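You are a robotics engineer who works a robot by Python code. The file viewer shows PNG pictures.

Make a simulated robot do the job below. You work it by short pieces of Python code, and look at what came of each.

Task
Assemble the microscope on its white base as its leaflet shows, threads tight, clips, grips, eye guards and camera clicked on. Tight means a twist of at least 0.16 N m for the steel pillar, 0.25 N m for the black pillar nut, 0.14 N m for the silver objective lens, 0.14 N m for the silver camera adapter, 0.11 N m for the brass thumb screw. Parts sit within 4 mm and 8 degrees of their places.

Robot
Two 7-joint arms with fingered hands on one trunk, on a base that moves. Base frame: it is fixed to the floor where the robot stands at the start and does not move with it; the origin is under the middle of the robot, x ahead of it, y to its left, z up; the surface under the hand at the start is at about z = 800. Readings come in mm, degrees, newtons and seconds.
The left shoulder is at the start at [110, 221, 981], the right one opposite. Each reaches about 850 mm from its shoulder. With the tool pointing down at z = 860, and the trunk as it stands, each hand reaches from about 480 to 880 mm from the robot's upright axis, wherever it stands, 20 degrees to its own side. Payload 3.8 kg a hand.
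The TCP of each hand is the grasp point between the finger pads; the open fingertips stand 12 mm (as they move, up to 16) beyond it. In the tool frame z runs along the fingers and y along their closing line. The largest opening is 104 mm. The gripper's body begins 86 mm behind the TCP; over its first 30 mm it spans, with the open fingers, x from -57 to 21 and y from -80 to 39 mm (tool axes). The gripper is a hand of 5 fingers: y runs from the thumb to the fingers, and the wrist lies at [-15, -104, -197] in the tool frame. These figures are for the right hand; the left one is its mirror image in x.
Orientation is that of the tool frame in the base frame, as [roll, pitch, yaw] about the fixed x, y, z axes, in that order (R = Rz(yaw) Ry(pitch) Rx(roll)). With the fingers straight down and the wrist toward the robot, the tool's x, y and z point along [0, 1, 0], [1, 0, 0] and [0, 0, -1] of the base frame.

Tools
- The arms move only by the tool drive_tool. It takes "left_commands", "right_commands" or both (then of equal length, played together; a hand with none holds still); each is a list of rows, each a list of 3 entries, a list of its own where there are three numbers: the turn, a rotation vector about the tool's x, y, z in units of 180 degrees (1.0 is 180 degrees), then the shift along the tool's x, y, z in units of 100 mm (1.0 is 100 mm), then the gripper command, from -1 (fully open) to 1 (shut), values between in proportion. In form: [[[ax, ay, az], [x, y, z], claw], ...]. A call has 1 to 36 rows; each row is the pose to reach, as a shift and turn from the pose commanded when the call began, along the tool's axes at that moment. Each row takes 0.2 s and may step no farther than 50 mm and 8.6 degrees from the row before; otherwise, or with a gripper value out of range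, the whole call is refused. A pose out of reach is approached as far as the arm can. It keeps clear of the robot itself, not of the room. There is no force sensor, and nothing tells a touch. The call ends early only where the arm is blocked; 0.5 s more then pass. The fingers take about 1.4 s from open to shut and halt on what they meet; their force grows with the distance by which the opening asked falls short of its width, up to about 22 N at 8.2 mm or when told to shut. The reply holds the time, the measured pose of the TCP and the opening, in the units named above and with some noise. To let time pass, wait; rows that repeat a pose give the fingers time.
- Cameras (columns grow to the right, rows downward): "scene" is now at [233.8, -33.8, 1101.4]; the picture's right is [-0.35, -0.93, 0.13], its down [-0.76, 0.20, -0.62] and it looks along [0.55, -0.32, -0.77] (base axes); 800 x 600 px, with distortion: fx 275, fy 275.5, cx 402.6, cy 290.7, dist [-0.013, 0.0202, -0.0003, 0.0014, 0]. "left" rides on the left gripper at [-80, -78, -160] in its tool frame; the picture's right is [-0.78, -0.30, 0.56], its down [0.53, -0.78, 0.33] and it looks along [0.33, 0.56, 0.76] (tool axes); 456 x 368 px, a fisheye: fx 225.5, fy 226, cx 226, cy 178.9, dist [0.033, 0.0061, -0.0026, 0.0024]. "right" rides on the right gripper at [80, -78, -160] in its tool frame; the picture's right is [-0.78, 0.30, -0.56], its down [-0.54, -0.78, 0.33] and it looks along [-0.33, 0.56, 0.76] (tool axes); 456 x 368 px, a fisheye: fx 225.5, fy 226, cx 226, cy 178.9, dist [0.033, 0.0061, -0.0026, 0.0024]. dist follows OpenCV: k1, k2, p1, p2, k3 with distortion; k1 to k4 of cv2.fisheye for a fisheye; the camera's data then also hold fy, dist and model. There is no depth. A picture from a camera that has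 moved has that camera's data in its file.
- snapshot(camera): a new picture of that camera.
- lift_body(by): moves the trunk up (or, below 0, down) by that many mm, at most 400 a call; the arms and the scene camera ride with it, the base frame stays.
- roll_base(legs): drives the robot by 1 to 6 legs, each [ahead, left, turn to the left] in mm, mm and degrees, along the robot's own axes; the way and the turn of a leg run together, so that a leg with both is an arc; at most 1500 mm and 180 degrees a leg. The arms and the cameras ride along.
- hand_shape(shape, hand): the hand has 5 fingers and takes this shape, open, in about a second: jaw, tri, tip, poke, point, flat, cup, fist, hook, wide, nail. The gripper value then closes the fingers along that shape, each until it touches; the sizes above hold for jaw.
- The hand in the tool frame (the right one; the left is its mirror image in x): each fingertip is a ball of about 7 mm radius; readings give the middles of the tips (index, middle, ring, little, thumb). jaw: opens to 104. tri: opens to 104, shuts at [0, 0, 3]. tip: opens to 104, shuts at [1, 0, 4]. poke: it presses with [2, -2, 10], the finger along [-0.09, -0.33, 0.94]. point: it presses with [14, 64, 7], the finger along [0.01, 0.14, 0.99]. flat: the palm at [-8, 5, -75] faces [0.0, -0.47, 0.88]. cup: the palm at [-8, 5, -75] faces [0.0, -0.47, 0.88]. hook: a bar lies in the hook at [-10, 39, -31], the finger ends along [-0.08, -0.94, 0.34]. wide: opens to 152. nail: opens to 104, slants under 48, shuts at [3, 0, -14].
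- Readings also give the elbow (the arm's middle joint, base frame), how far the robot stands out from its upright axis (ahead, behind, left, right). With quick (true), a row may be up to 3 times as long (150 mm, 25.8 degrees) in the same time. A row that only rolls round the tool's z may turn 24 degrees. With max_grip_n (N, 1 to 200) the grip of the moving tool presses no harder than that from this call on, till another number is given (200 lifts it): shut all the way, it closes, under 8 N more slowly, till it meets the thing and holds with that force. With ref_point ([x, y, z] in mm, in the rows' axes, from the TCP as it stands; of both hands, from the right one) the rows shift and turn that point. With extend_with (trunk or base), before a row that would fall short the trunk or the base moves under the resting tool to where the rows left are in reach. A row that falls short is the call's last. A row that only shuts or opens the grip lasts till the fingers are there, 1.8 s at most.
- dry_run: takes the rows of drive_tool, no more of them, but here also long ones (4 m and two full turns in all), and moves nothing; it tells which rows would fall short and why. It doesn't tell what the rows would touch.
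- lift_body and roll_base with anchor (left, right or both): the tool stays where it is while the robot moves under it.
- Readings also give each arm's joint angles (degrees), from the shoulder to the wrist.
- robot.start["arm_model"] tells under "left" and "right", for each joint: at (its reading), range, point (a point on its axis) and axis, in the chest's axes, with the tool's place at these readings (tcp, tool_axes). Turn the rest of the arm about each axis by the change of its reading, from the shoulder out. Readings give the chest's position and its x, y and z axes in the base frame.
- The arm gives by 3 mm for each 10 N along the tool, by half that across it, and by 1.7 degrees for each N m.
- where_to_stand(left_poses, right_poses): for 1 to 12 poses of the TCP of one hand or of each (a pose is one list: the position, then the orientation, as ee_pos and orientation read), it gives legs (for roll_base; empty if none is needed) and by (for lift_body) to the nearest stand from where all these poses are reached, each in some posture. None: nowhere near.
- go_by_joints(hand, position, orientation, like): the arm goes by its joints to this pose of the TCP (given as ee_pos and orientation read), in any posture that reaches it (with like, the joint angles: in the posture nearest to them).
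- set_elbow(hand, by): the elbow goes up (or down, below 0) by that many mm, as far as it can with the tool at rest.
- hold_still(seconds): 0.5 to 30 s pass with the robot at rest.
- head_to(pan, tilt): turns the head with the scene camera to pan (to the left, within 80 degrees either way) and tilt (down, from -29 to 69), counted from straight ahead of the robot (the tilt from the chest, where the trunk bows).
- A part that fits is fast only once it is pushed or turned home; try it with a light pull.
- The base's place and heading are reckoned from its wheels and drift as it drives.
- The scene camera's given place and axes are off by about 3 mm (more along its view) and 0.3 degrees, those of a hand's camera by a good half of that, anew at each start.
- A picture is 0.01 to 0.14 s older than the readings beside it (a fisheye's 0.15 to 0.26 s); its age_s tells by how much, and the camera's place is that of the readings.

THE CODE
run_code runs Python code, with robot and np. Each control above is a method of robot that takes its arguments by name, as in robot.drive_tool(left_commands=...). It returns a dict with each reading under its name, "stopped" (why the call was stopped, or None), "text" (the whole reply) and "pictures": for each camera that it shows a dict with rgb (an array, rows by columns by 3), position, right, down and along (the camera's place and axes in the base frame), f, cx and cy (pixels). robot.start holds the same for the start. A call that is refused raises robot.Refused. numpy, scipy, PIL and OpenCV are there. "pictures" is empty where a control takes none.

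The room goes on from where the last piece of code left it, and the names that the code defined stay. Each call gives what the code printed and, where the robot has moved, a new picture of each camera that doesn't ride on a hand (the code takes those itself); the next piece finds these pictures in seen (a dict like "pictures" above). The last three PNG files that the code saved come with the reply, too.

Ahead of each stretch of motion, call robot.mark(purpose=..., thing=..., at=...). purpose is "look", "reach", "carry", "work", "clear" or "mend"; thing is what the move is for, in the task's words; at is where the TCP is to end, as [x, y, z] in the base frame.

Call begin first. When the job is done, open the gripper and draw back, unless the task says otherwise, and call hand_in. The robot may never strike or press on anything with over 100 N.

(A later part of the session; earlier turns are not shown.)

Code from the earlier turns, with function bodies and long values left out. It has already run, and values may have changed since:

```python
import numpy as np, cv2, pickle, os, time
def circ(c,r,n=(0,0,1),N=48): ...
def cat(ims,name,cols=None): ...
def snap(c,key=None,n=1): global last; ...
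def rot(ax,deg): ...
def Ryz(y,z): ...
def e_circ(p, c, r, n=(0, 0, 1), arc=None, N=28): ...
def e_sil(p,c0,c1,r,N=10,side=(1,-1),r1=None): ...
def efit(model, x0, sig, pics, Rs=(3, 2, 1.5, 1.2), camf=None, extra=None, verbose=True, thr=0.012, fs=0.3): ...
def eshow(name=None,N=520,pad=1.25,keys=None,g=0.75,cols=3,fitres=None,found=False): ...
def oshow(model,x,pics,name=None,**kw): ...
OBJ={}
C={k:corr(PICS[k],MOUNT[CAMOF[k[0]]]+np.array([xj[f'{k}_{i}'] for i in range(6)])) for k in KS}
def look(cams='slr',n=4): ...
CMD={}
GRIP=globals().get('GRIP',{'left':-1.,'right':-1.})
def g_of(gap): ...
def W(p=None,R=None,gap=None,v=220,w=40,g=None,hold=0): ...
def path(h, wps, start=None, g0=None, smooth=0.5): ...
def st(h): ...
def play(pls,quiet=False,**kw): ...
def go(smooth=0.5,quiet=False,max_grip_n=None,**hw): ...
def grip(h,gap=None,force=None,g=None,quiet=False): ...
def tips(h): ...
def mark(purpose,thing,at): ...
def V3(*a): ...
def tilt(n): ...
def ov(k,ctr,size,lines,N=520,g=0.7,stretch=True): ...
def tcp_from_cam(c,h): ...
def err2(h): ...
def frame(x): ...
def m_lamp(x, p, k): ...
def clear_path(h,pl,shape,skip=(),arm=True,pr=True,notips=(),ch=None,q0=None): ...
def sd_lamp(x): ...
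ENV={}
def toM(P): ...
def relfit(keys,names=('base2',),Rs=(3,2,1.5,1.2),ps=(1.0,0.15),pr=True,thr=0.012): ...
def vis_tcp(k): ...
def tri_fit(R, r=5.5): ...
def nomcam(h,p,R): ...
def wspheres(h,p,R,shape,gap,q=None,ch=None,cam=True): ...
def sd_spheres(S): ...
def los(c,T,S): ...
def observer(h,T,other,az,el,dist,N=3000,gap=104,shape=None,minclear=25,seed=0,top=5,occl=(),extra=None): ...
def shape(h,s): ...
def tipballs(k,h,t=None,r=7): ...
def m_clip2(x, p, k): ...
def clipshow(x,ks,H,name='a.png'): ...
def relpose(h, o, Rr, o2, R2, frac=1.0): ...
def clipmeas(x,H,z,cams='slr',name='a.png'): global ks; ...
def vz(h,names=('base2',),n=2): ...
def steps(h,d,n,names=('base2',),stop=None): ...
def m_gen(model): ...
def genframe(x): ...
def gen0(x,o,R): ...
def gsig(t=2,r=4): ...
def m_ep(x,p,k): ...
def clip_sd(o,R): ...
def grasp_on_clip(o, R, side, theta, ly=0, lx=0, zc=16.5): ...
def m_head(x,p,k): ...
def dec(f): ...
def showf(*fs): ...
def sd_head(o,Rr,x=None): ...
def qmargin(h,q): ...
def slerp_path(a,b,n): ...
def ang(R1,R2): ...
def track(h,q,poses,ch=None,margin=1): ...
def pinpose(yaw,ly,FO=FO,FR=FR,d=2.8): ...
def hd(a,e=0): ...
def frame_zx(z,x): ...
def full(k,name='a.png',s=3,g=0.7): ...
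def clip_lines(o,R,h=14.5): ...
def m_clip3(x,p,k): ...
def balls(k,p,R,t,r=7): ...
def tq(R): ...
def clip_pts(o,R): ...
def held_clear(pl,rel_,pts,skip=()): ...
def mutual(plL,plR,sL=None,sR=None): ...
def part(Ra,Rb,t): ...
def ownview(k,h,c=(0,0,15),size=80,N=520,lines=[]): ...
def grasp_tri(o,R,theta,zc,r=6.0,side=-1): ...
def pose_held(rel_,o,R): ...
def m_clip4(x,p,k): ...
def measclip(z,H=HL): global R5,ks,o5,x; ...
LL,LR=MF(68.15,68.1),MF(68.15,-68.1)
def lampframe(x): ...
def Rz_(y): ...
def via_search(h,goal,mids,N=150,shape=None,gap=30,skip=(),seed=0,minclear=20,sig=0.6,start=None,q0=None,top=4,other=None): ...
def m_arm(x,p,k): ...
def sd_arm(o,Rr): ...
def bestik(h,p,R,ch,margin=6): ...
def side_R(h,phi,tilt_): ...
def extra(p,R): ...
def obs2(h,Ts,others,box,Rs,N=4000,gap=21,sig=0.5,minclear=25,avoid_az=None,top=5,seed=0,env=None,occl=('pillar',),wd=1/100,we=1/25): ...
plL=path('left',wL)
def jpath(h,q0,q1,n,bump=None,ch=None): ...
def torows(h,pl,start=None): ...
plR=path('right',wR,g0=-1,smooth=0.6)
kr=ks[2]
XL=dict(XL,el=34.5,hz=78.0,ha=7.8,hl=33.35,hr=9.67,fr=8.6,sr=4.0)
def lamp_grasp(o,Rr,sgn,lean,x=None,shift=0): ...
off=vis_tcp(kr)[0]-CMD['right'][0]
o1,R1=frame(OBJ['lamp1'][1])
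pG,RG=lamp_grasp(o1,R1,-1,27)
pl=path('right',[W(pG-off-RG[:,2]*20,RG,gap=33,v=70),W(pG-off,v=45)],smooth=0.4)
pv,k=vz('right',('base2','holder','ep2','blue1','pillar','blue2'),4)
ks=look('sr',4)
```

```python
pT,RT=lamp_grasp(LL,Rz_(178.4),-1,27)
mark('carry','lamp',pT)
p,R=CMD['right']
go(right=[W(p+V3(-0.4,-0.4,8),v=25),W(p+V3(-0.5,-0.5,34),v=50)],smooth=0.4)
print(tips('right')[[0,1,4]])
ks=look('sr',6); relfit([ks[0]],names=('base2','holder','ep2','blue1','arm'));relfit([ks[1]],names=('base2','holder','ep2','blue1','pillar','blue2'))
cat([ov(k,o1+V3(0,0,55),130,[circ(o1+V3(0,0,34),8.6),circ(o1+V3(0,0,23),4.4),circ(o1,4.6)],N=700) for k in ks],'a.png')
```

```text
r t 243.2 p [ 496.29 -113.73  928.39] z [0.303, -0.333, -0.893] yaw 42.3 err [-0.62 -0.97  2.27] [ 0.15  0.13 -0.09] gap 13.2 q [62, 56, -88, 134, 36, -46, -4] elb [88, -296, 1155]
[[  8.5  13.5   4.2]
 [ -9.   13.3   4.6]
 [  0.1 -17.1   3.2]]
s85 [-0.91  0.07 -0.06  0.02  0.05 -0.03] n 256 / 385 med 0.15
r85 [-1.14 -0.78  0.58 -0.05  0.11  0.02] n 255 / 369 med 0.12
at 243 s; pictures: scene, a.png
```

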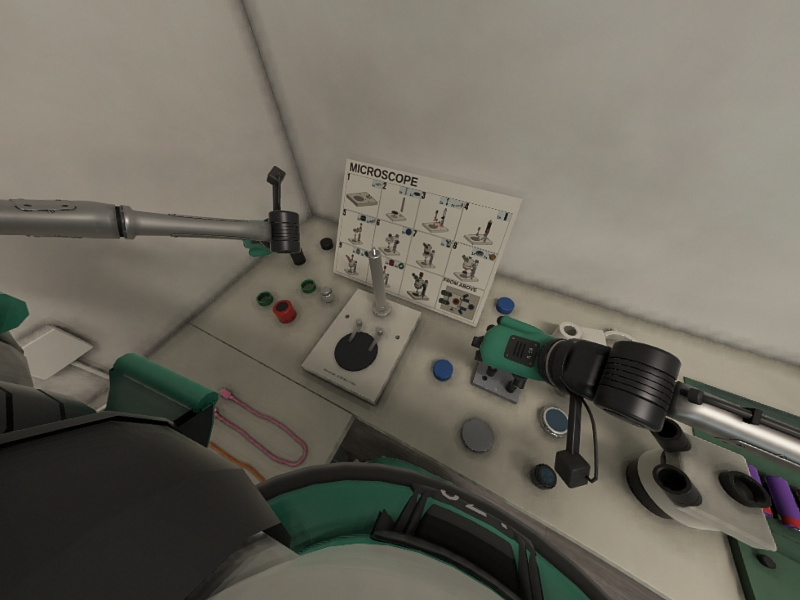

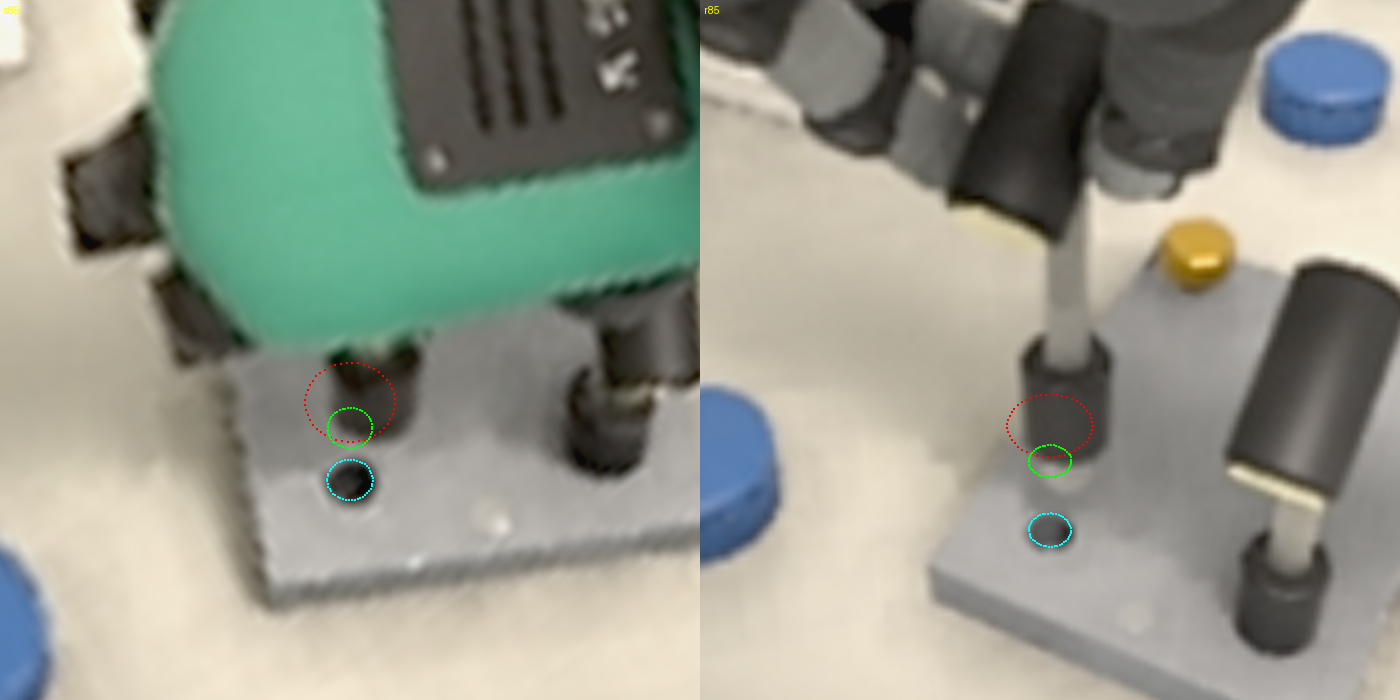

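```python
def m_lamp2(x,p,k):
    o,Rr=frame(x); a,b,n=Rr.T; el=np.radians(x['el']); d=a*np.cos(el)-n*np.sin(el); hc=o+n*x['hz']+a*x['ha']; hl=x['hl']/2
    on=lambda s,d=1:x.get(s+k,x.get(s+k[0],x.get(s,d))); E=[]
    if on('head'):
        E.append(e_sil(p,hc+d*on('h0',-4),hc+d*(hl-2),x['hr'],N=6,side=on('hside',(1,-1))))
        E.append(e_circ(p,hc+d*hl,x['hr'],d,arc='near',N=14))
    if on('foot'):
        E.append(e_sil(p,o+n*2,o+n*on('f1',x['fh']-3),x['fr'],N=6)); E.append(e_circ(p,o,x['fr'],n,arc='near',N=16))
    if on('ftop'): E.append(e_circ(p,o+n*x['fh'],x['fr'],n,arc=(100,140),N=6)); E.append(e_circ(p,o+n*x['fh'],x['fr'],n,arc=(220,260),N=6))
    if on('stem'): E.append(e_sil(p,o+n*(x['fh']+12),o+n*(x['fh']+30),x['sr'],N=5))
    if on('pin',0): E.append(e_circ(p,o-n*x['pl'],x['pr'],n,arc='near',N=12))
    return E
g_lamp=m_gen(m_lamp2)
XL2=dict(XL,fh=22,pl=13,pr=4.0,heads=0,stems=0,ftops=0,f1s=14,pinr=1)
x=gen0(XL2,o1+V3(-3.2,-3.2,34),rot(R1[:,0],-3)@R1)
x=efit(g_lamp,x,dict(gsig(2,3),fh=2,pl=3,pr=0.5),{k:C[k] for k in ks},Rs=(3,2,1.5,1.2),thr=0.008)
oL,RLp=genframe(x); print(oL-o1,tilt(RLp[:,2])); eshow('a.png',N=600)
pv,Rv=vis_tcp(ks[1]); HIN=(Rv.T@(oL-pv),Rv.T@RLp); print(HIN[0])
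```

```text
fh=20.51±0.42 pl=13.29±0.65 pr=4.32±0.31 dx=-0.90±0.25 dy=1.29±0.14 dz=1.26±0.41 a=-3.18±0.19 b=1.32±0.29 c=6.75±0.80
   {'s85': (20, 20, 0.15), 'r85': (54, 61, 0.11)}
[-4.1  -1.91 35.26] {'tx': np.float64(-0.8308361717204333), 'ty': np.float64(0.9785596155716592)}
[27.58 -3.3  74.66]
at 243 s; pictures: a.png
```

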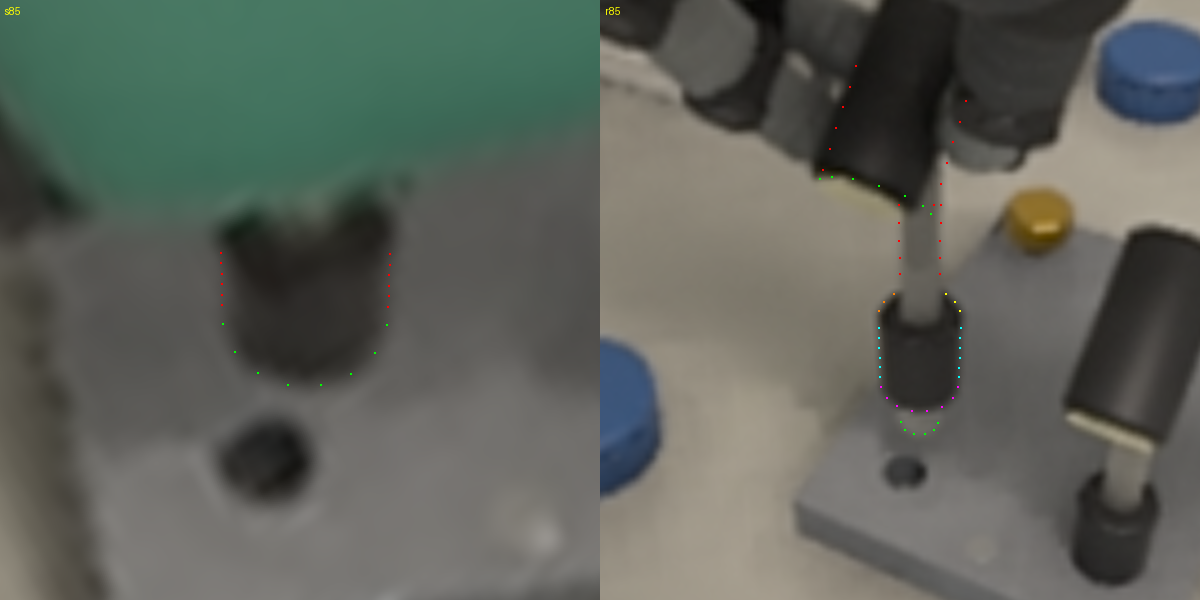

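```python
def m_lampH(x,p,k):
    return m_lamp2(dict(x,x=-x['ha'],y=0,z=-x['hz']),p,k)
g_lampH=m_gen(m_lampH)
def foot_of(x):
    o,R=genframe(x); return o-R@V3(x['ha'],0,x['hz']),R
XL2=dict(XL2,fh=20.5,pl=13,pr=4.2,hsider=(1,),h0=4)
def fit_lamp(ks,Rguess,hc_t,name='a.png',**kw):
    kr=[k for k in ks if k[0]=='r'][0]; pv,Rv=vis_tcp(kr)
    x=gen0(dict(XL2,**kw),pv+Rv@hc_t,Rguess)
    x=efit(g_lampH,x,dict(gsig(0.6,3),c=1.5),{k:C[k] for k in ks},Rs=(3,2,1.5,1.2),thr=0.008)
    oL,R=foot_of(x); eshow(name,N=600); print('foot',oL,tilt(R[:,2]),'yaw',np.degrees(np.arctan2(R[1,0],R[0,0])),'in tool',Rv.T@(oL-pv),Rv.T@(genframe(x)[0]-pv))
    return oL,R,(Rv.T@(oL-pv),Rv.T@R)
for sd in ((1,),(-1,)):
    oL,RLp,HIN=fit_lamp(ks,rot(R1[:,0],3)@R1,V3(0,-1.9,2.6),hsider=sd,name='a.png' if sd[0]>0 else 'b.png')
```

```text
dx=-1.24±0.33 dy=0.33±0.16 dz=0.08±0.26 a=0.87±0.16 b=-2.92±0.20 c=-0.77±0.76
   {'s85': (20, 20, 0.15), 'r85': (53, 55, 0.11)}
foot [ 499.11 -120.62  846.72] {'tx': np.float64(-0.6812284562463204), 'ty': np.float64(1.1453572359123907)} yaw 131.589034478149 in tool [27.53 -3.11 75.78] [ 0.92 -2.6   2.04]
dx=-1.34±0.32 dy=0.27±0.17 dz=0.13±0.27 a=0.94±0.16 b=-2.97±0.20 c=-0.73±0.69
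   {'s85': (20, 20, 0.16), 'r85': (52, 55, 0.11)}
foot [ 499.08 -120.58  846.77] {'tx': np.float64(-0.7321444892710838), 'ty': np.float64(1.0747943332257355)} yaw 131.62798623518063 in tool [27.55 -3.11 75.71] [ 0.92 -2.71  1.99]
at 243 s; pictures: a.png, b.png
```

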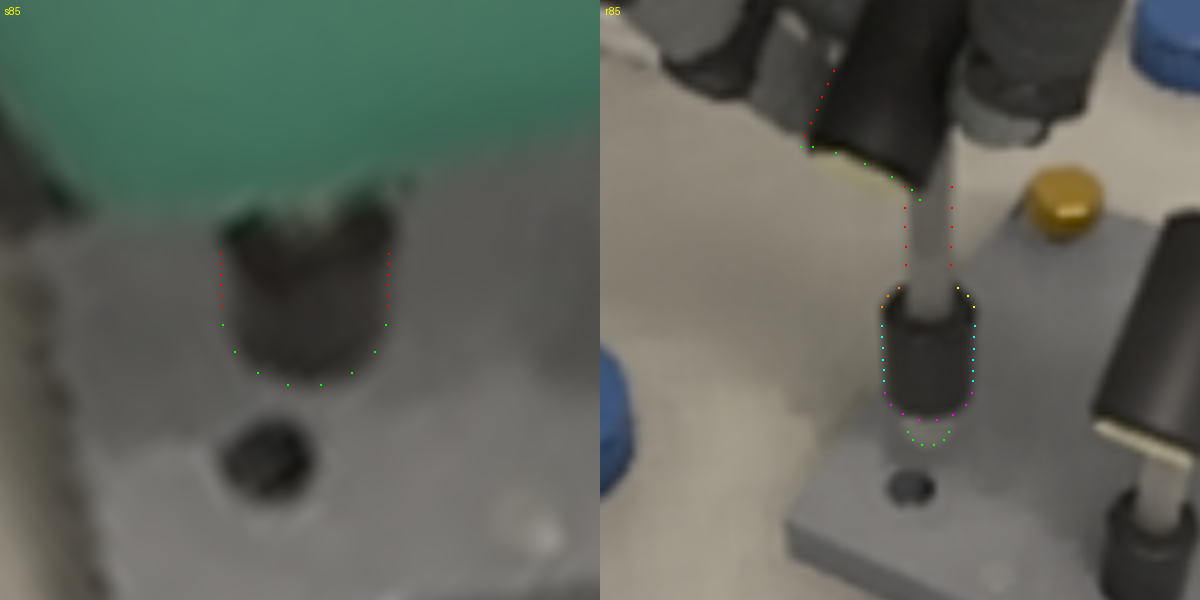

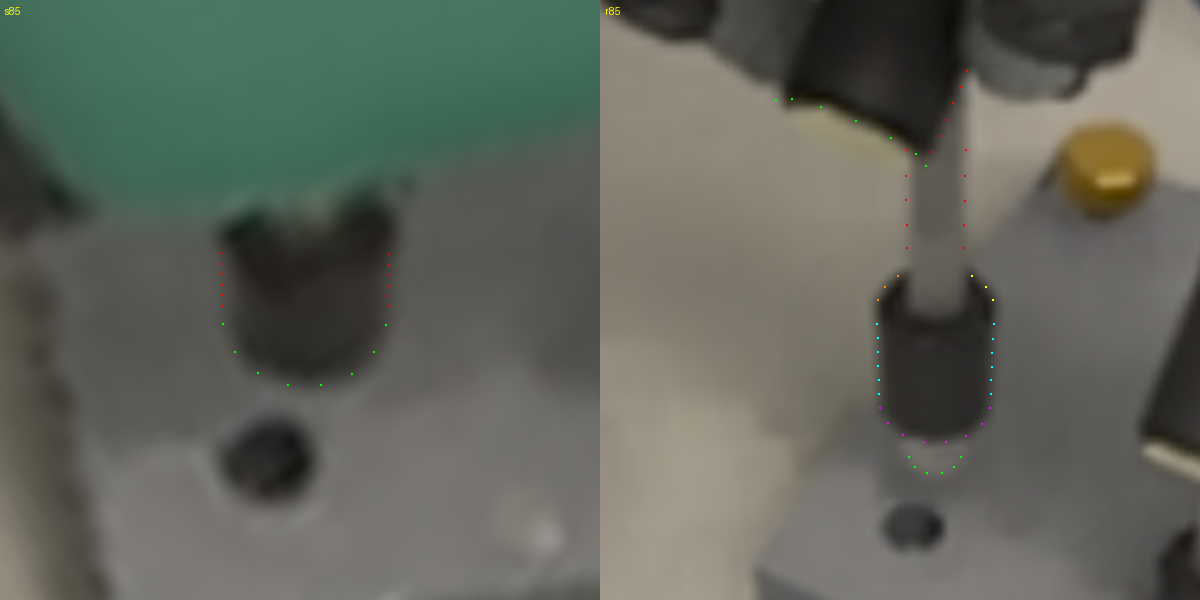

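```python
def lamp_pts(o,R): return np.array([o+R@V3(u,0,w) for u,w in ((0,-13),(0,0),(0,20),(0,45),(20,69),(-6,88))])
ENV.pop('lamp1',None)
offR=vis_tcp(ks[1])[0]-CMD['right'][0]; print(offR)
pT,RT=pose_held(HIN,LL+V3(0,0,13+5),Rz_(178.4)); pT=pT-offR
R0=CMD['right'][1]
wR=[W(V3(505,-100,955),part(R0,RT,0.05),v=120),W(V3(600,50,965),part(R0,RT,0.5),v=180,w=30),W(V3(705,135,952),part(R0,RT,0.9),v=160,w=30),W(pT+V3(0,0,14),RT,v=100),W(pT,v=40)]
plR=path('right',wR,smooth=0.6)
a=clear_path('right',plR,'tri'); held_clear(plR,HIN,lamp_pts); mutual([CMD['left']+(GRIP['left'],)],plR)
if a[0][0]>12:
    play({'right':plR})
    ks=look('sr',6); relfit([ks[0]],names=('base2','holder','ep2','blue1','arm'));relfit([ks[1]],names=('base2','pillar','cam'))
    print(vis_tcp(ks[1])[0]-CMD['right'][0])
    cat([ov(k,LL+V3(0,0,40),130,[circ(LL+V3(0,0,18),8.6),circ(LL+V3(0,0,5),4.2),circ(LL,4.6)],N=700) for k in ks],'a.png')
```

```text
[-2.05  1.34  0.64]
right clear [(17.7, 'pillar', 'wrist', 17), (38.6, 'lamp2', 'tipT', 0), (76.0, 'clipL', 'tipI', 17), (83.5, 'base', 'tipI', 17), (88.9, 'plate', 'tipI', 17)] ik 0.0 rows 18
held [(4.1, 'base', 17), (25.5, 'holder', 0), (26.1, 'desk', 17), (30.4, 'clipL', 13)]
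mutual (15.5, 13, (np.int64(90), np.int64(80)))
r t 247.2 p [746.37 115.61 919.39] z [0.431, -0.004, -0.903] yaw 88.8 err [-1.59  1.1   0.06] [ 0.12  0.07 -0.05] gap 14.5 q [67, -13, -84, 60, 90, -50, -78] elb [377, -126, 1135]
s86 [-0.61  0.23  0.34  0.03  0.04  0.  ] n 244 / 385 med 0.12
r86 [ 0.57 -0.61  0.56 -0.06  0.17  0.2 ] n 110 / 216 med 0.13
[-1.51  1.07  1.19]
at 247 s; pictures: scene, a.png
```

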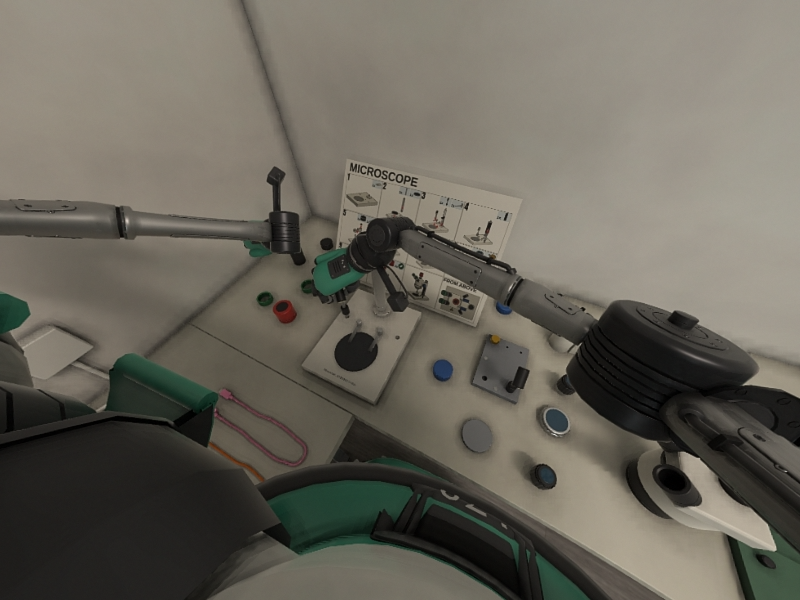

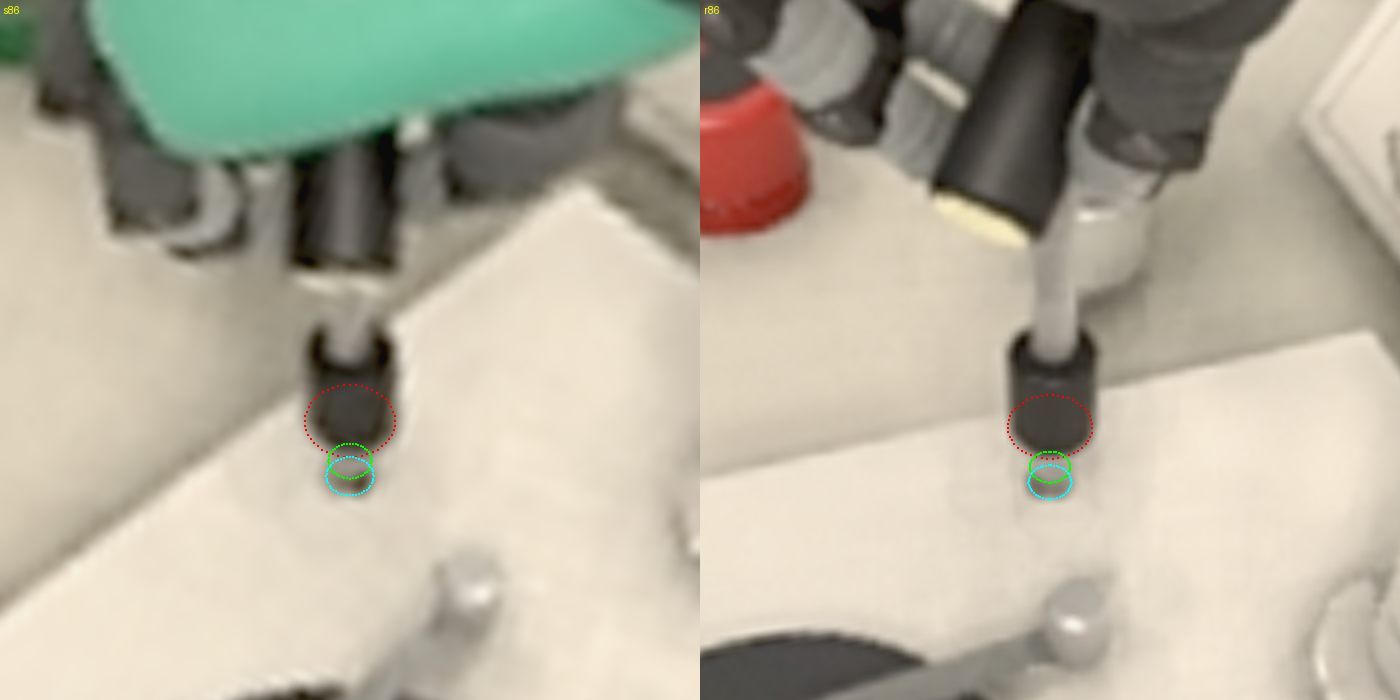

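```python
st('left')
pv,Rv=vis_tcp(ks[1])
oL,RLp,HIN2=fit_lamp(ks,Rv@HIN[1],V3(0.9,-2.6,2.0),hsider=(1,),heads=1,hsides=(1,-1),h0s=4,f1s=17,ftops=1,pinr=0)
print(oL-RLp[:,2]*13-LL)
```

```text
l t 247.2 p [965.24 215.78 949.99] z [0.697, -0.257, -0.669] yaw 69.9 err [-1.18 -1.19 -2.19] [-0.13  0.05 -0.14] gap 60.2 q [96, 77, -124, 107, -156, 83, 2] elb [688, 439, 1242]
dx=-0.27±0.24 dy=0.59±0.18 dz=-0.21±0.23 a=-0.57±0.20 b=-0.18±0.15 c=-1.58±0.70
   {'s86': (45, 45, 0.07), 'r86': (47, 49, 0.14)}
foot [754.17 112.59 840.12] {'tx': np.float64(-0.15222799217612415), 'ty': np.float64(0.3901014999749102)} yaw 176.6067433869497 in tool [27.63 -3.4  75.88] [ 1.25 -2.02  2.08]
[ 0.52 -0.42  5.35]
at 247 s; pictures: a.png
```

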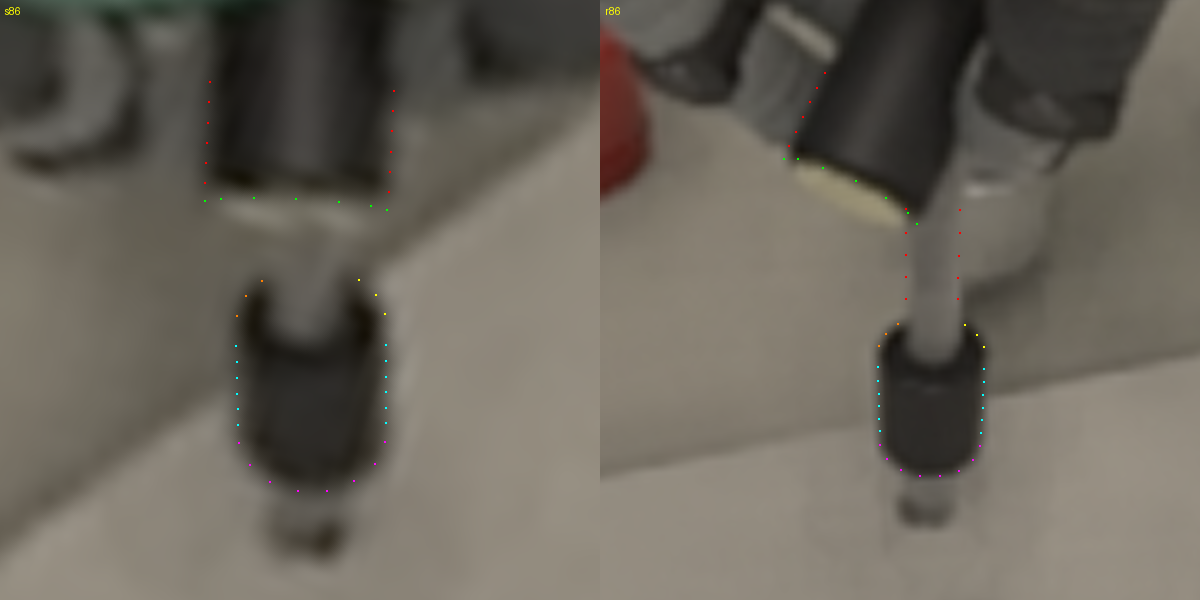

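```python
off0=pv-CMD['right'][0]
p,R=relpose('right',oL,RLp,LL+V3(0,0,13+2.0),Rz_(178.4))
play({'right':[(p,R,1)]+[(p-V3(0,0,d),R,1) for d in (2,4,6,8.5)]})
def lampcheck(H,Rt,name='a.png'):
    global ks,oL,RLp,pv,Rv
    ks=look('sr',6); relfit([ks[0]],names=('base2','holder','ep2','blue1','arm'),pr=False);relfit([ks[1]],names=('base2','pillar','cam'),pr=False)
    pv,Rv=vis_tcp(ks[1]); print('give',pv-CMD['right'][0]-off0,tips('right')[[0,1,4]].tolist())
    oL,RLp,_=fit_lamp(ks,Rv@HIN[1],V3(1.1,-2.3,2.0),hsider=(1,),heads=1,hsides=(1,-1),h0s=4,f1s=17,ftops=1,pinr=0,name=name)
    print('foot-H',oL-H)
lampcheck(LL,Rz_(178.4))
```

```text
r t 248.5 p [747.28 114.21 908.49] z [0.434, 0.017, -0.901] yaw 90.5 err [-0.37  0.1   0.98] [ 0.18 -0.29 -0.13] gap 14.6 q [66, -14, -85, 57, 93, -50, -84] elb [376, -119, 1134]
give [ 1.01 -0.35  1.43] [[9.3, 11.8, 3.8], [-9.0, 13.3, 4.6], [0.0, -17.1, 3.5]]
dx=0.14±0.25 dy=-0.08±0.19 dz=-0.11±0.24 a=0.07±0.22 b=0.29±0.16 c=-1.13±0.74
   {'s87': (45, 45, 0.11), 'r87': (47, 49, 0.16)}
foot [754.92 113.1  829.71] {'tx': np.float64(0.043594642956126375), 'ty': np.float64(-0.583408015984497)} yaw 178.7447055460987 in tool [28.   -2.83 75.76] [ 1.02 -2.39  2.16]
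foot-H [1.24 0.17 7.94]
at 249 s; pictures: scene, a.png
```

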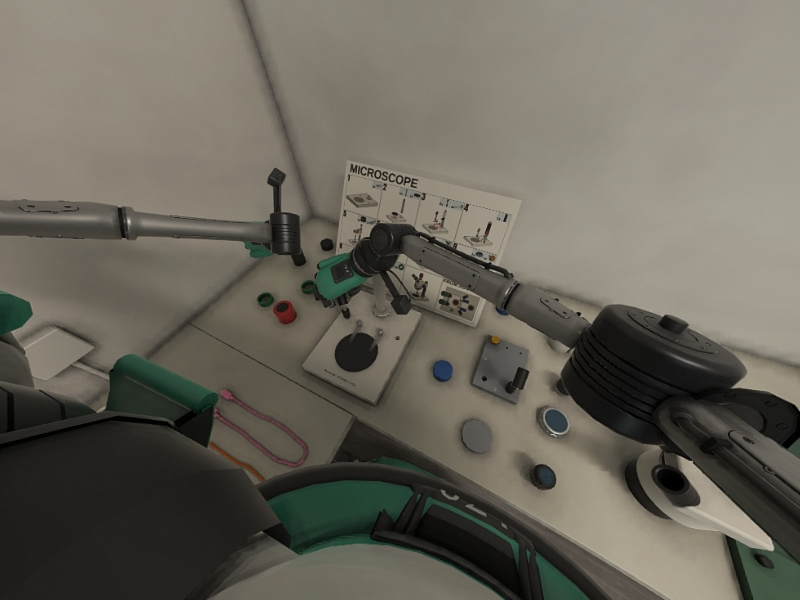

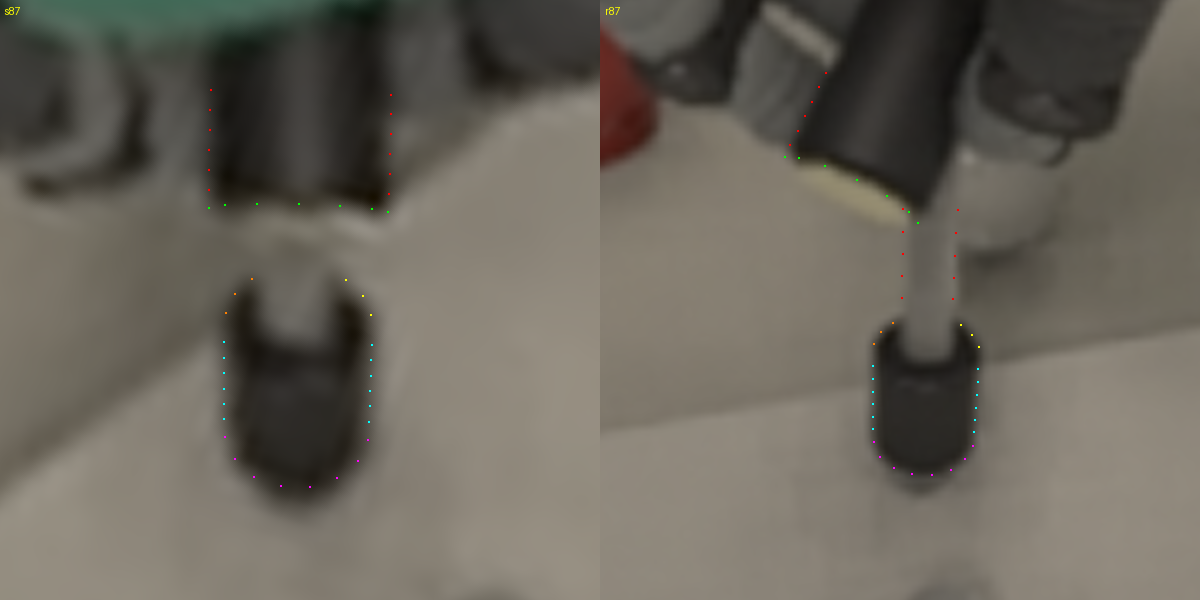

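```python
p,R=CMD['right']
play({'right':[(p-V3(0,0,d),R,1) for d in (2.5,5,7,8.3)]})
lampcheck(LL,Rz_(178.4))
```

```text
r t 249.6 p [747.08 114.11 903.69] z [0.434, 0.017, -0.901] yaw 90.5 err [-0.57  0.    4.48] [ 0.18 -0.29 -0.13] gap 14.7 q [66, -14, -85, 56, 92, -50, -84] elb [375, -119, 1129]
give [0.94 0.48 1.69] [[9.3, 11.8, 3.8], [-9.1, 12.1, 4.1], [0.0, -17.1, 3.5]]
dx=0.13±0.25 dy=-0.31±0.18 dz=0.38±0.24 a=-0.38±0.21 b=0.08±0.18 c=-1.10±0.75
   {'s88': (45, 45, 0.09), 'r88': (47, 49, 0.18)}
foot [754.91 113.27 822.16] {'tx': np.float64(-0.009185932130032489), 'ty': np.float64(-0.2577652592090912)} yaw 178.75556993913037 in tool [27.54 -3.66 75.39] [ 0.81 -2.6   1.71]
foot-H [1.23 0.35 0.38]
at 250 s; pictures: scene, a.png
```

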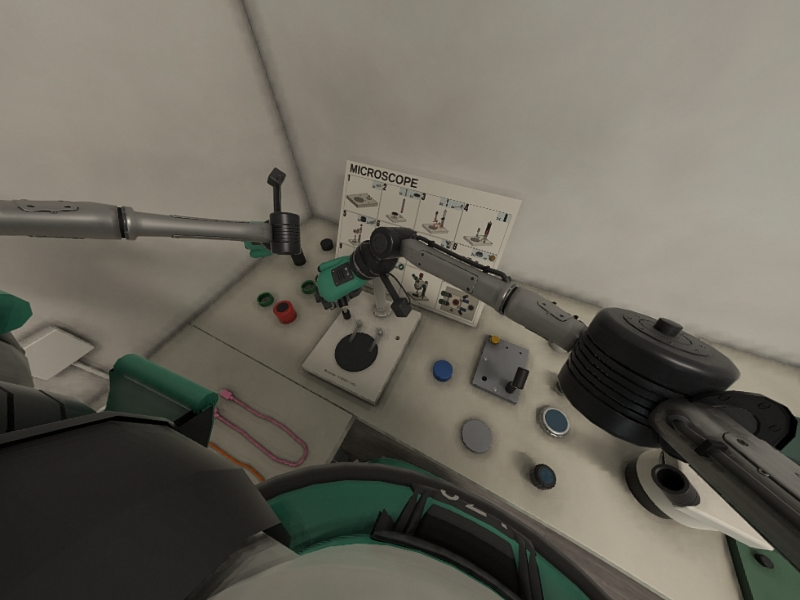

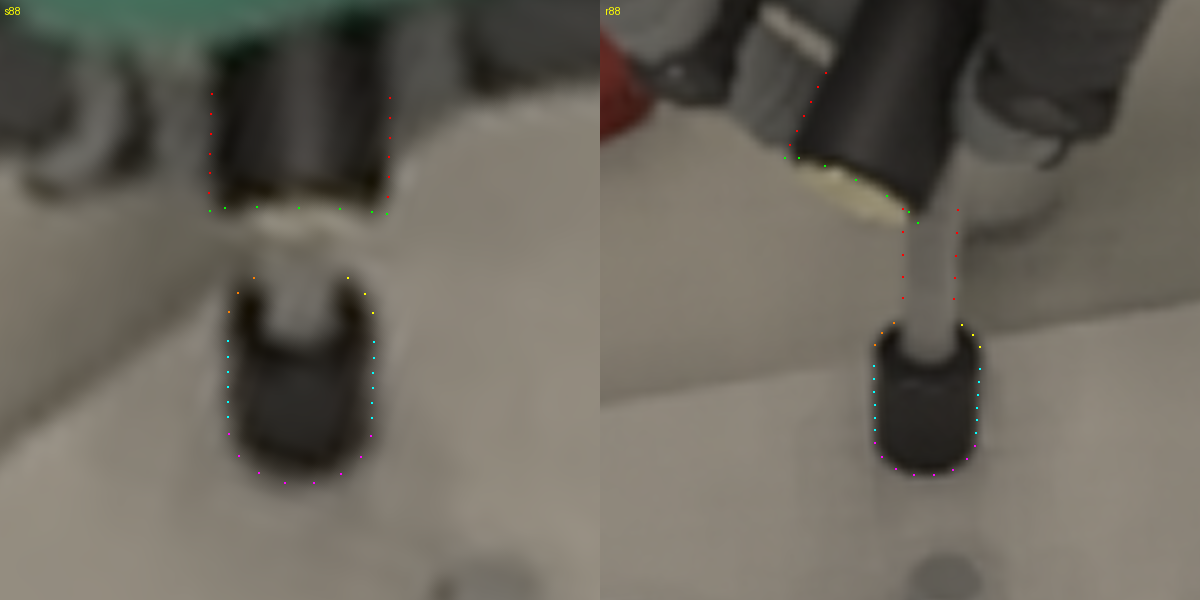

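```python
showf(err2,tcp_from_cam,snap)
E_=np.array([err2('right')[0] for i in range(8)]); print(E_.mean(0),E_.std(0))
cat([ov(k,LL+V3(0,0,6),36,[circ(LL,8.6,N=36),circ(LL+V3(0,0,20.5),8.6,N=36)],N=500) for k in ks]+[ov('r82',frame(OBJ['lamp2'][1])[0]+V3(0,0,6),36,[circ(V3(464.4,-153.9,811.4+d),8.6,N=36) for d in (0,20.5)],N=500)],'a.png',cols=3)
```

```text
err2 (h) :: pp=snap(h); p=o2w(*tcp_from_cam(pp,h))#0; R=#1; e2=((p-CMD[h][0]),np.degrees(rvec((R@CMD[h][1].T)))); t=o2w(*fk(h,last[(h+'_joint angles')],chest_of(last)))#0; Rf=#1; e3=((t-CMD[h][0]),np.degrees(rvec((Rf@CMD[h][1].T)))); return (err(h),e2,e3) 

tcp_from_cam (c, h) :: R=(orth(Rm(c)).T@R_CT[h].T); return ((c['position']-(R@P_CT[h])),R) 

snap (c, key=None, n=1) :: r=robot.snapshot(camera=c); p=dict(r['pictures'][c]); if_false(n>1)>270; acc=p['rgb'].astype(np.float32); @182; i=next(range((n-1))); acc=(acc+=robot.snapshot(camera=c)['pictures'][c]['rgb']); >182; @252; range((n-1)); p['rgb']=(acc/n); @270; if_false(key)>302; PICS[key]=p; @302; return p 

[[-0.57  0.    4.48]
 [ 0.18 -0.29 -0.13]] [[0. 0. 0.]
 [0. 0. 0.]]
at 250 s; pictures: a.png
```

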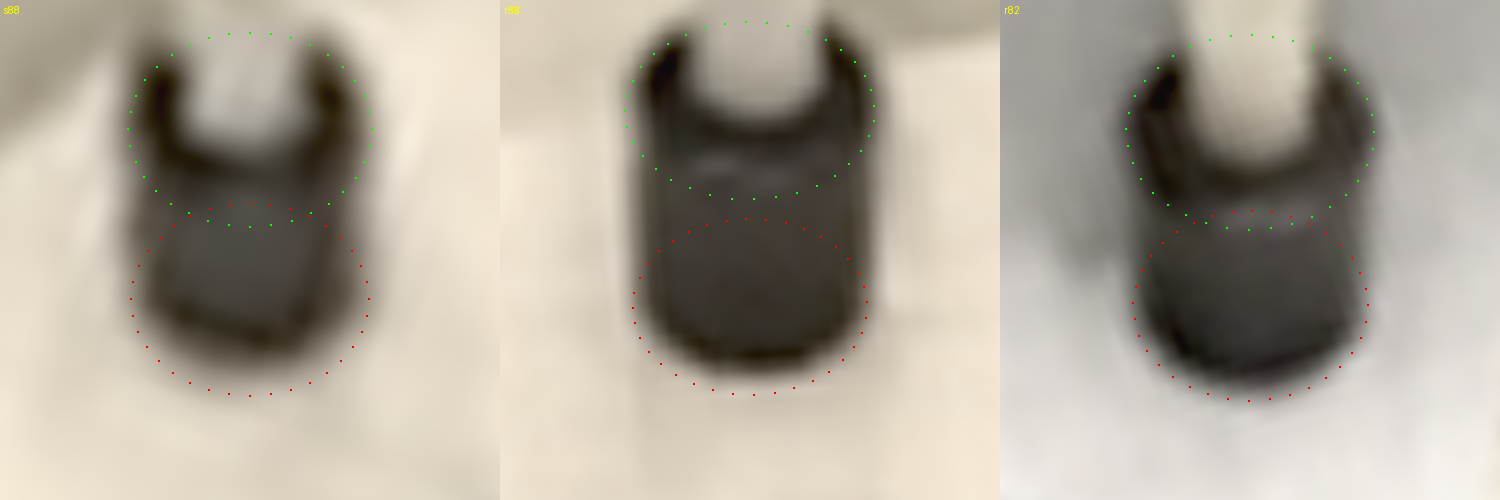

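```python
p,R=CMD['right']
play({'right':[(p-V3(0,0,d),R,1) for d in (1.3,2.5)]})
kp=ks
lampcheck(LL,Rz_(178.4),name=None); print(err2('right')[1][0],err2('right')[2][0])
cat([ov(k,LL+V3(0,0,6),36,[circ(LL,8.6,N=36),circ(LL+V3(0,0,20.5),8.6,N=36)],N=400) for k in kp+ks],'a.png',cols=4)
```

```text
r t 250.3 p [747.58 114.52 901.19] z [0.434, 0.017, -0.901] yaw 90.5 err [-0.07  0.4   4.48] [ 0.18 -0.29 -0.13] gap 14.8 q [65, -14, -85, 56, 92, -50, -84] elb [375, -116, 1128]
give [0.43 0.54 3.29] [[9.3, 11.8, 3.8], [-9.1, 12.1, 4.1], [0.0, -17.1, 3.5]]
dx=0.31±0.24 dy=-0.31±0.18 dz=1.06±0.23 a=-0.21±0.21 b=-0.08±0.17 c=-0.75±0.72
   {'s89': (45, 45, 0.07), 'r89': (46, 49, 0.16)}
foot [755.01 113.53 821.99] {'tx': np.float64(-0.3246028346114272), 'ty': np.float64(-0.3731442076999881)} yaw 179.08512814001455 in tool [26.88 -3.39 74.94] [ 0.36 -2.6   1.18]
foot-H [1.33 0.61 0.21]
[-2.64  2.09  5.83] [-1.22  1.58  5.33]
at 250 s; pictures: scene, a.png
```

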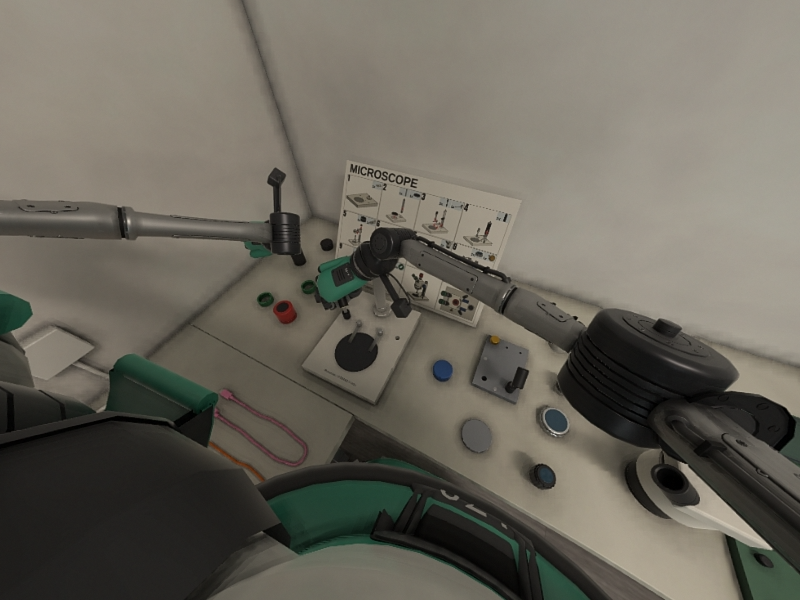

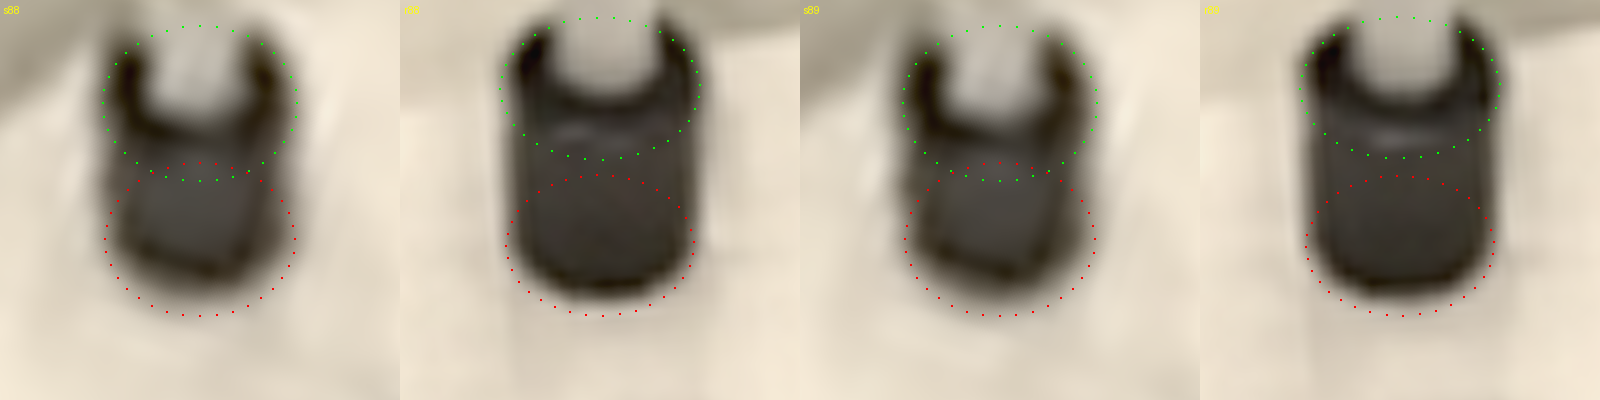

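```python
mark('clear','lamp',CMD['right'][0]+V3(0,0,40))
p,R=CMD['right']; p=p+V3(0,0,3.2)
play({'right':[(p,R,1),(p,R,g_of(34))]},quiet=True)
ENV['lampL']=sd_lamp(dict(XL,x=LL[0],y=LL[1],z=823,yaw=178.4))
o2_,R2_=frame(OBJ['lamp2'][1]); pG,RG=lamp_grasp(o2_,R2_,-1,27)
wR=[W(p-R[:,2]*28,v=70),W(V3(690,108,962),part(R,RG,0.1),v=150),W(V3(570,20,975),part(R,RG,0.5),v=220),W(pG-RG[:,2]*60,RG,v=220,gap=36),W(pG-RG[:,2]*32-offR,v=80)]
plR=path('right',wR,smooth=0.6)
a=clear_path('right',plR,'tri'); mutual([CMD['left']+(GRIP['left'],)],plR)
ks=look('sr',6); relfit([ks[0]],names=('base2','holder','ep2','blue1','arm'),pr=False);relfit([ks[1]],names=('base2','pillar','cam'),pr=False)
cat([ov(k,LL+V3(0,0,6),36,[circ(LL,8.6,N=36),circ(LL+V3(0,0,20.5),8.6,N=36)],N=400) for k in ks],'a.png',cols=4)
```

```text
right clear [(7.5, 'lampL', 'tipT', 0), (8.8, 'pillar', 'wrist', 0), (20.1, 'lamp2', 'tipM', 16), (60.7, 'clipL', 'tipT', 0), (66.8, 'base', 'tipI', 0)] ik 0.0 rows 17
mutual (30.9, 3, (np.int64(90), np.int64(80)))
at 252 s; pictures: scene, a.png
```

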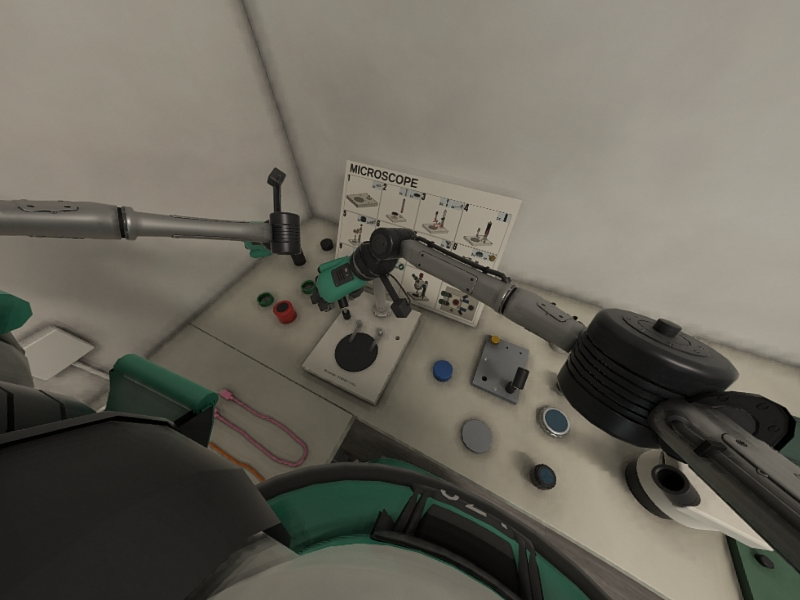

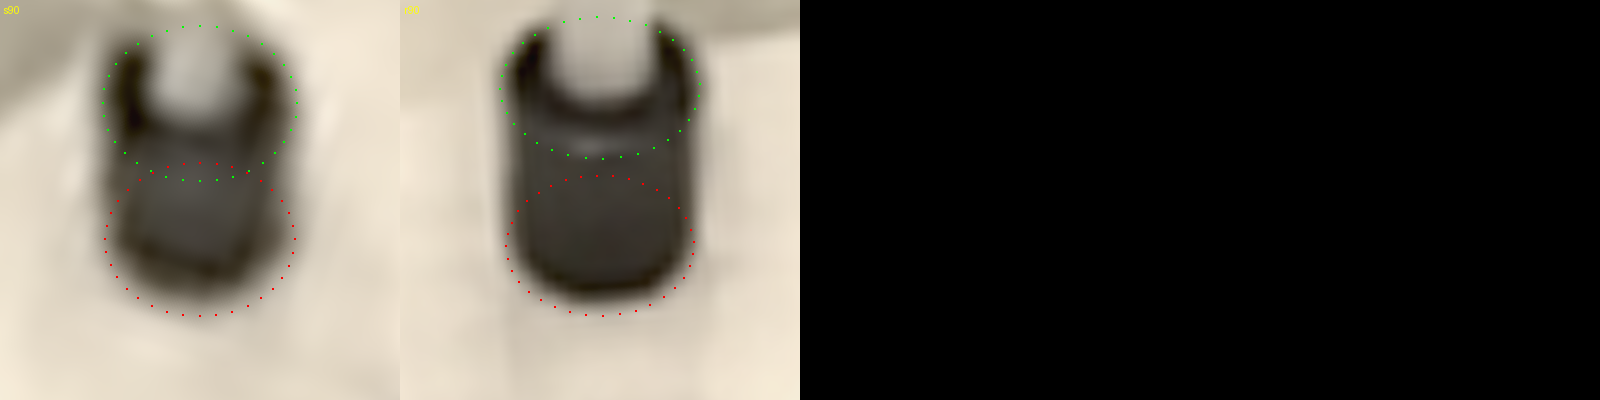

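```python
mark('reach','lamp',pG)
play({'right':plR})
pv,k=vz('right',('base2','holder','ep2','blue1','pillar','blue2'),4); off=pv-CMD['right'][0]; print(off)
x=efit(m_lamp,dict(XL,**{q:OBJ['lamp2'][1][q] for q in ('x','y','z','yaw')}),dict(x=0.5,y=0.5,yaw=2),{k:C[k]})
off=0.5*off+0.5*offR
pG,RG=lamp_grasp(*frame(x),-1,27)
go(right=[W(pG-off,RG,v=45)],smooth=0.4)
pv,k=vz('right',('base2','holder','ep2','blue1','pillar','blue2'),4); print(pv-pG,RG.T@(pv-pG))
if abs((RG.T@(pv-pG))[1])<1.5:
    grip('right',force=10); print(tips('right')[[0,1,4]])
ks=look('s',6); relfit(ks,names=('base2','holder','ep2','blue1','arm'))
xl=efit(m_lamp,dict(XL,x=LL[0],y=LL[1],z=823,yaw=178.4),dict(z=1,yaw=4,tx=2,ty=2),{ks[0]:C[ks[0]]}); eshow('a.png',N=400)
```

```text
r t 255.9 p [ 449.92 -138.57  921.49] z [0.308, -0.334, -0.891] yaw 43.0 err [-0.89 -0.93  1.24] [-0.12  0.13  0.33] gap 35.9 q [60, 68, -90, 139, 38, -39, -11] elb [31, -288, 1179]
[-0.74  1.61  0.58]
x=464.82±0.14 y=-153.83±0.09 yaw=132.63±0.48
   {'r91': (57, 59, 0.12)}
r t 257.5 p [ 459.77 -148.22  892.49] z [0.308, -0.334, -0.891] yaw 43.0 err [-0.66  0.2   0.72] [-0.12  0.13  0.38] gap 35.9 q [58, 66, -91, 133, 37, -35, -12] elb [42, -288, 1168]
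[-0.12 -0.12  0.01] [-0.01 -0.17 -0.01]
r t 258.8 p [ 459.67 -148.52  892.49] z [0.309, -0.335, -0.89] yaw 42.9 err [-0.76 -0.1   0.72] [-0.13 -0.    0.23] gap 16.4 q [58, 66, -91, 133, 37, -35, -12] elb [42, -288, 1168]
[[  9.5  14.    4.2]
 [ -8.2  12.8   3.8]
 [  0.4 -16.4   2.6]]
s93 [-0.64  0.36 -0.27  0.05  0.   -0.05] n 285 / 385 med 0.17
z=823.26±0.59 yaw=180.94±1.08 tx=-0.23±0.39 ty=0.42±0.16
   {'s93': (59, 59, 0.13)}
at 259 s; pictures: scene, a.png
```

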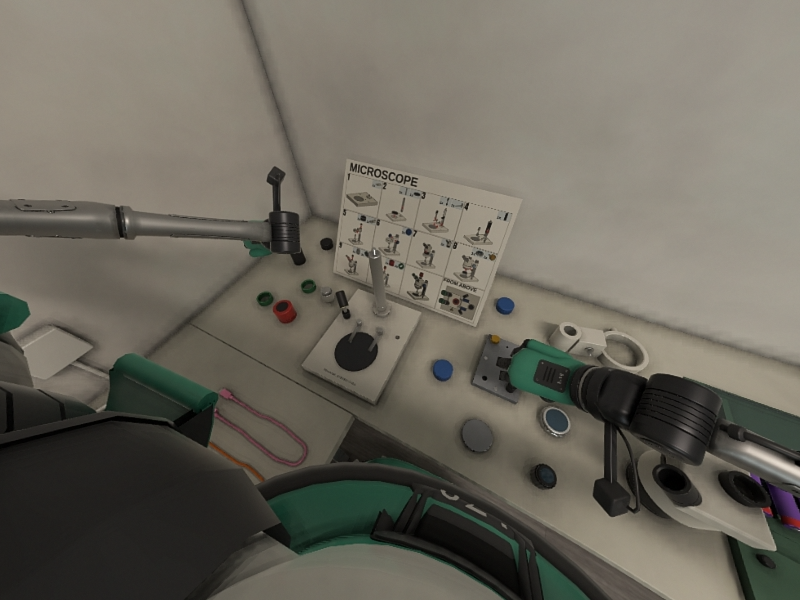

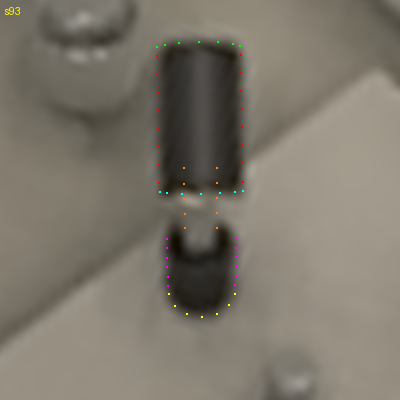

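```python
OBJ['lampL']=(m_lamp,xl,None,None); ENV.pop('lamp2',None)
p,R0=CMD['right']
H0=(V3(27.8,-1.5,75.8),HIN[1])
pT,RT=pose_held(H0,LR+V3(0,0,13+8),Rz_(88.4)); pT=pT-offR
mark('carry','lamp',pT)
wR=[W(p+V3(0,0,10),v=30),W(p+V3(0,0,30),v=70),W(V3(495,-115,950),part(R0,RT,0.15),v=130),W(V3(610,-5,952),part(R0,RT,0.85),v=170,w=35),W(pT+V3(0,0,14),RT,v=110),W(pT,v=40)]
plR=path('right',wR,smooth=0.5)
a=clear_path('right',plR,'tri'); held_clear(plR[4:],H0,lamp_pts); 
if a[0][0]>12:
    play({'right':plR})
    ks=look('sr',6); relfit([ks[0]],names=('base2','holder','ep2','blue1','arm'));relfit([ks[1]],names=('base2','pillar','lampL'))
    print(vis_tcp(ks[1])[0]-CMD['right'][0])
    cat([ov(k,LR+V3(0,0,40),130,[circ(LR+V3(0,0,21),8.6),circ(LR+V3(0,0,8),4.2),circ(LR,4.6)],N=600) for k in ks],'a.png')
```

```text
right clear [(20.5, 'pillar', 'middle', 15), (67.1, 'holder', 'tipI', 0), (70.9, 'head', 'arm', 10), (73.4, 'clipR', 'tipI', 16), (78.5, 'lampL', 'index', 16)] ik 0.0 rows 17
held [(7.1, 'base', 12), (24.6, 'holder', 0), (29.1, 'desk', 12), (35.1, 'clipR', 12)]
r t 262.5 p [657.24  27.03 922.29] z [-0.008, -0.429, -0.903] yaw -1.1 err [-0.87  1.44 -0.22] [0.18 0.24 0.07] gap 15.3 q [59, -4, -89, 94, 13, -90, 43] elb [337, -149, 1090]
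s94 [-0.76  0.04  0.06  0.02  0.03 -0.04] n 243 / 385 med 0.19
r94 [ 0.38 -2.21  0.68 -0.21  0.26 -0.41] n 129 / 239 med 0.23
[1.15 1.09 2.1 ]
at 263 s; pictures: scene, a.png
```

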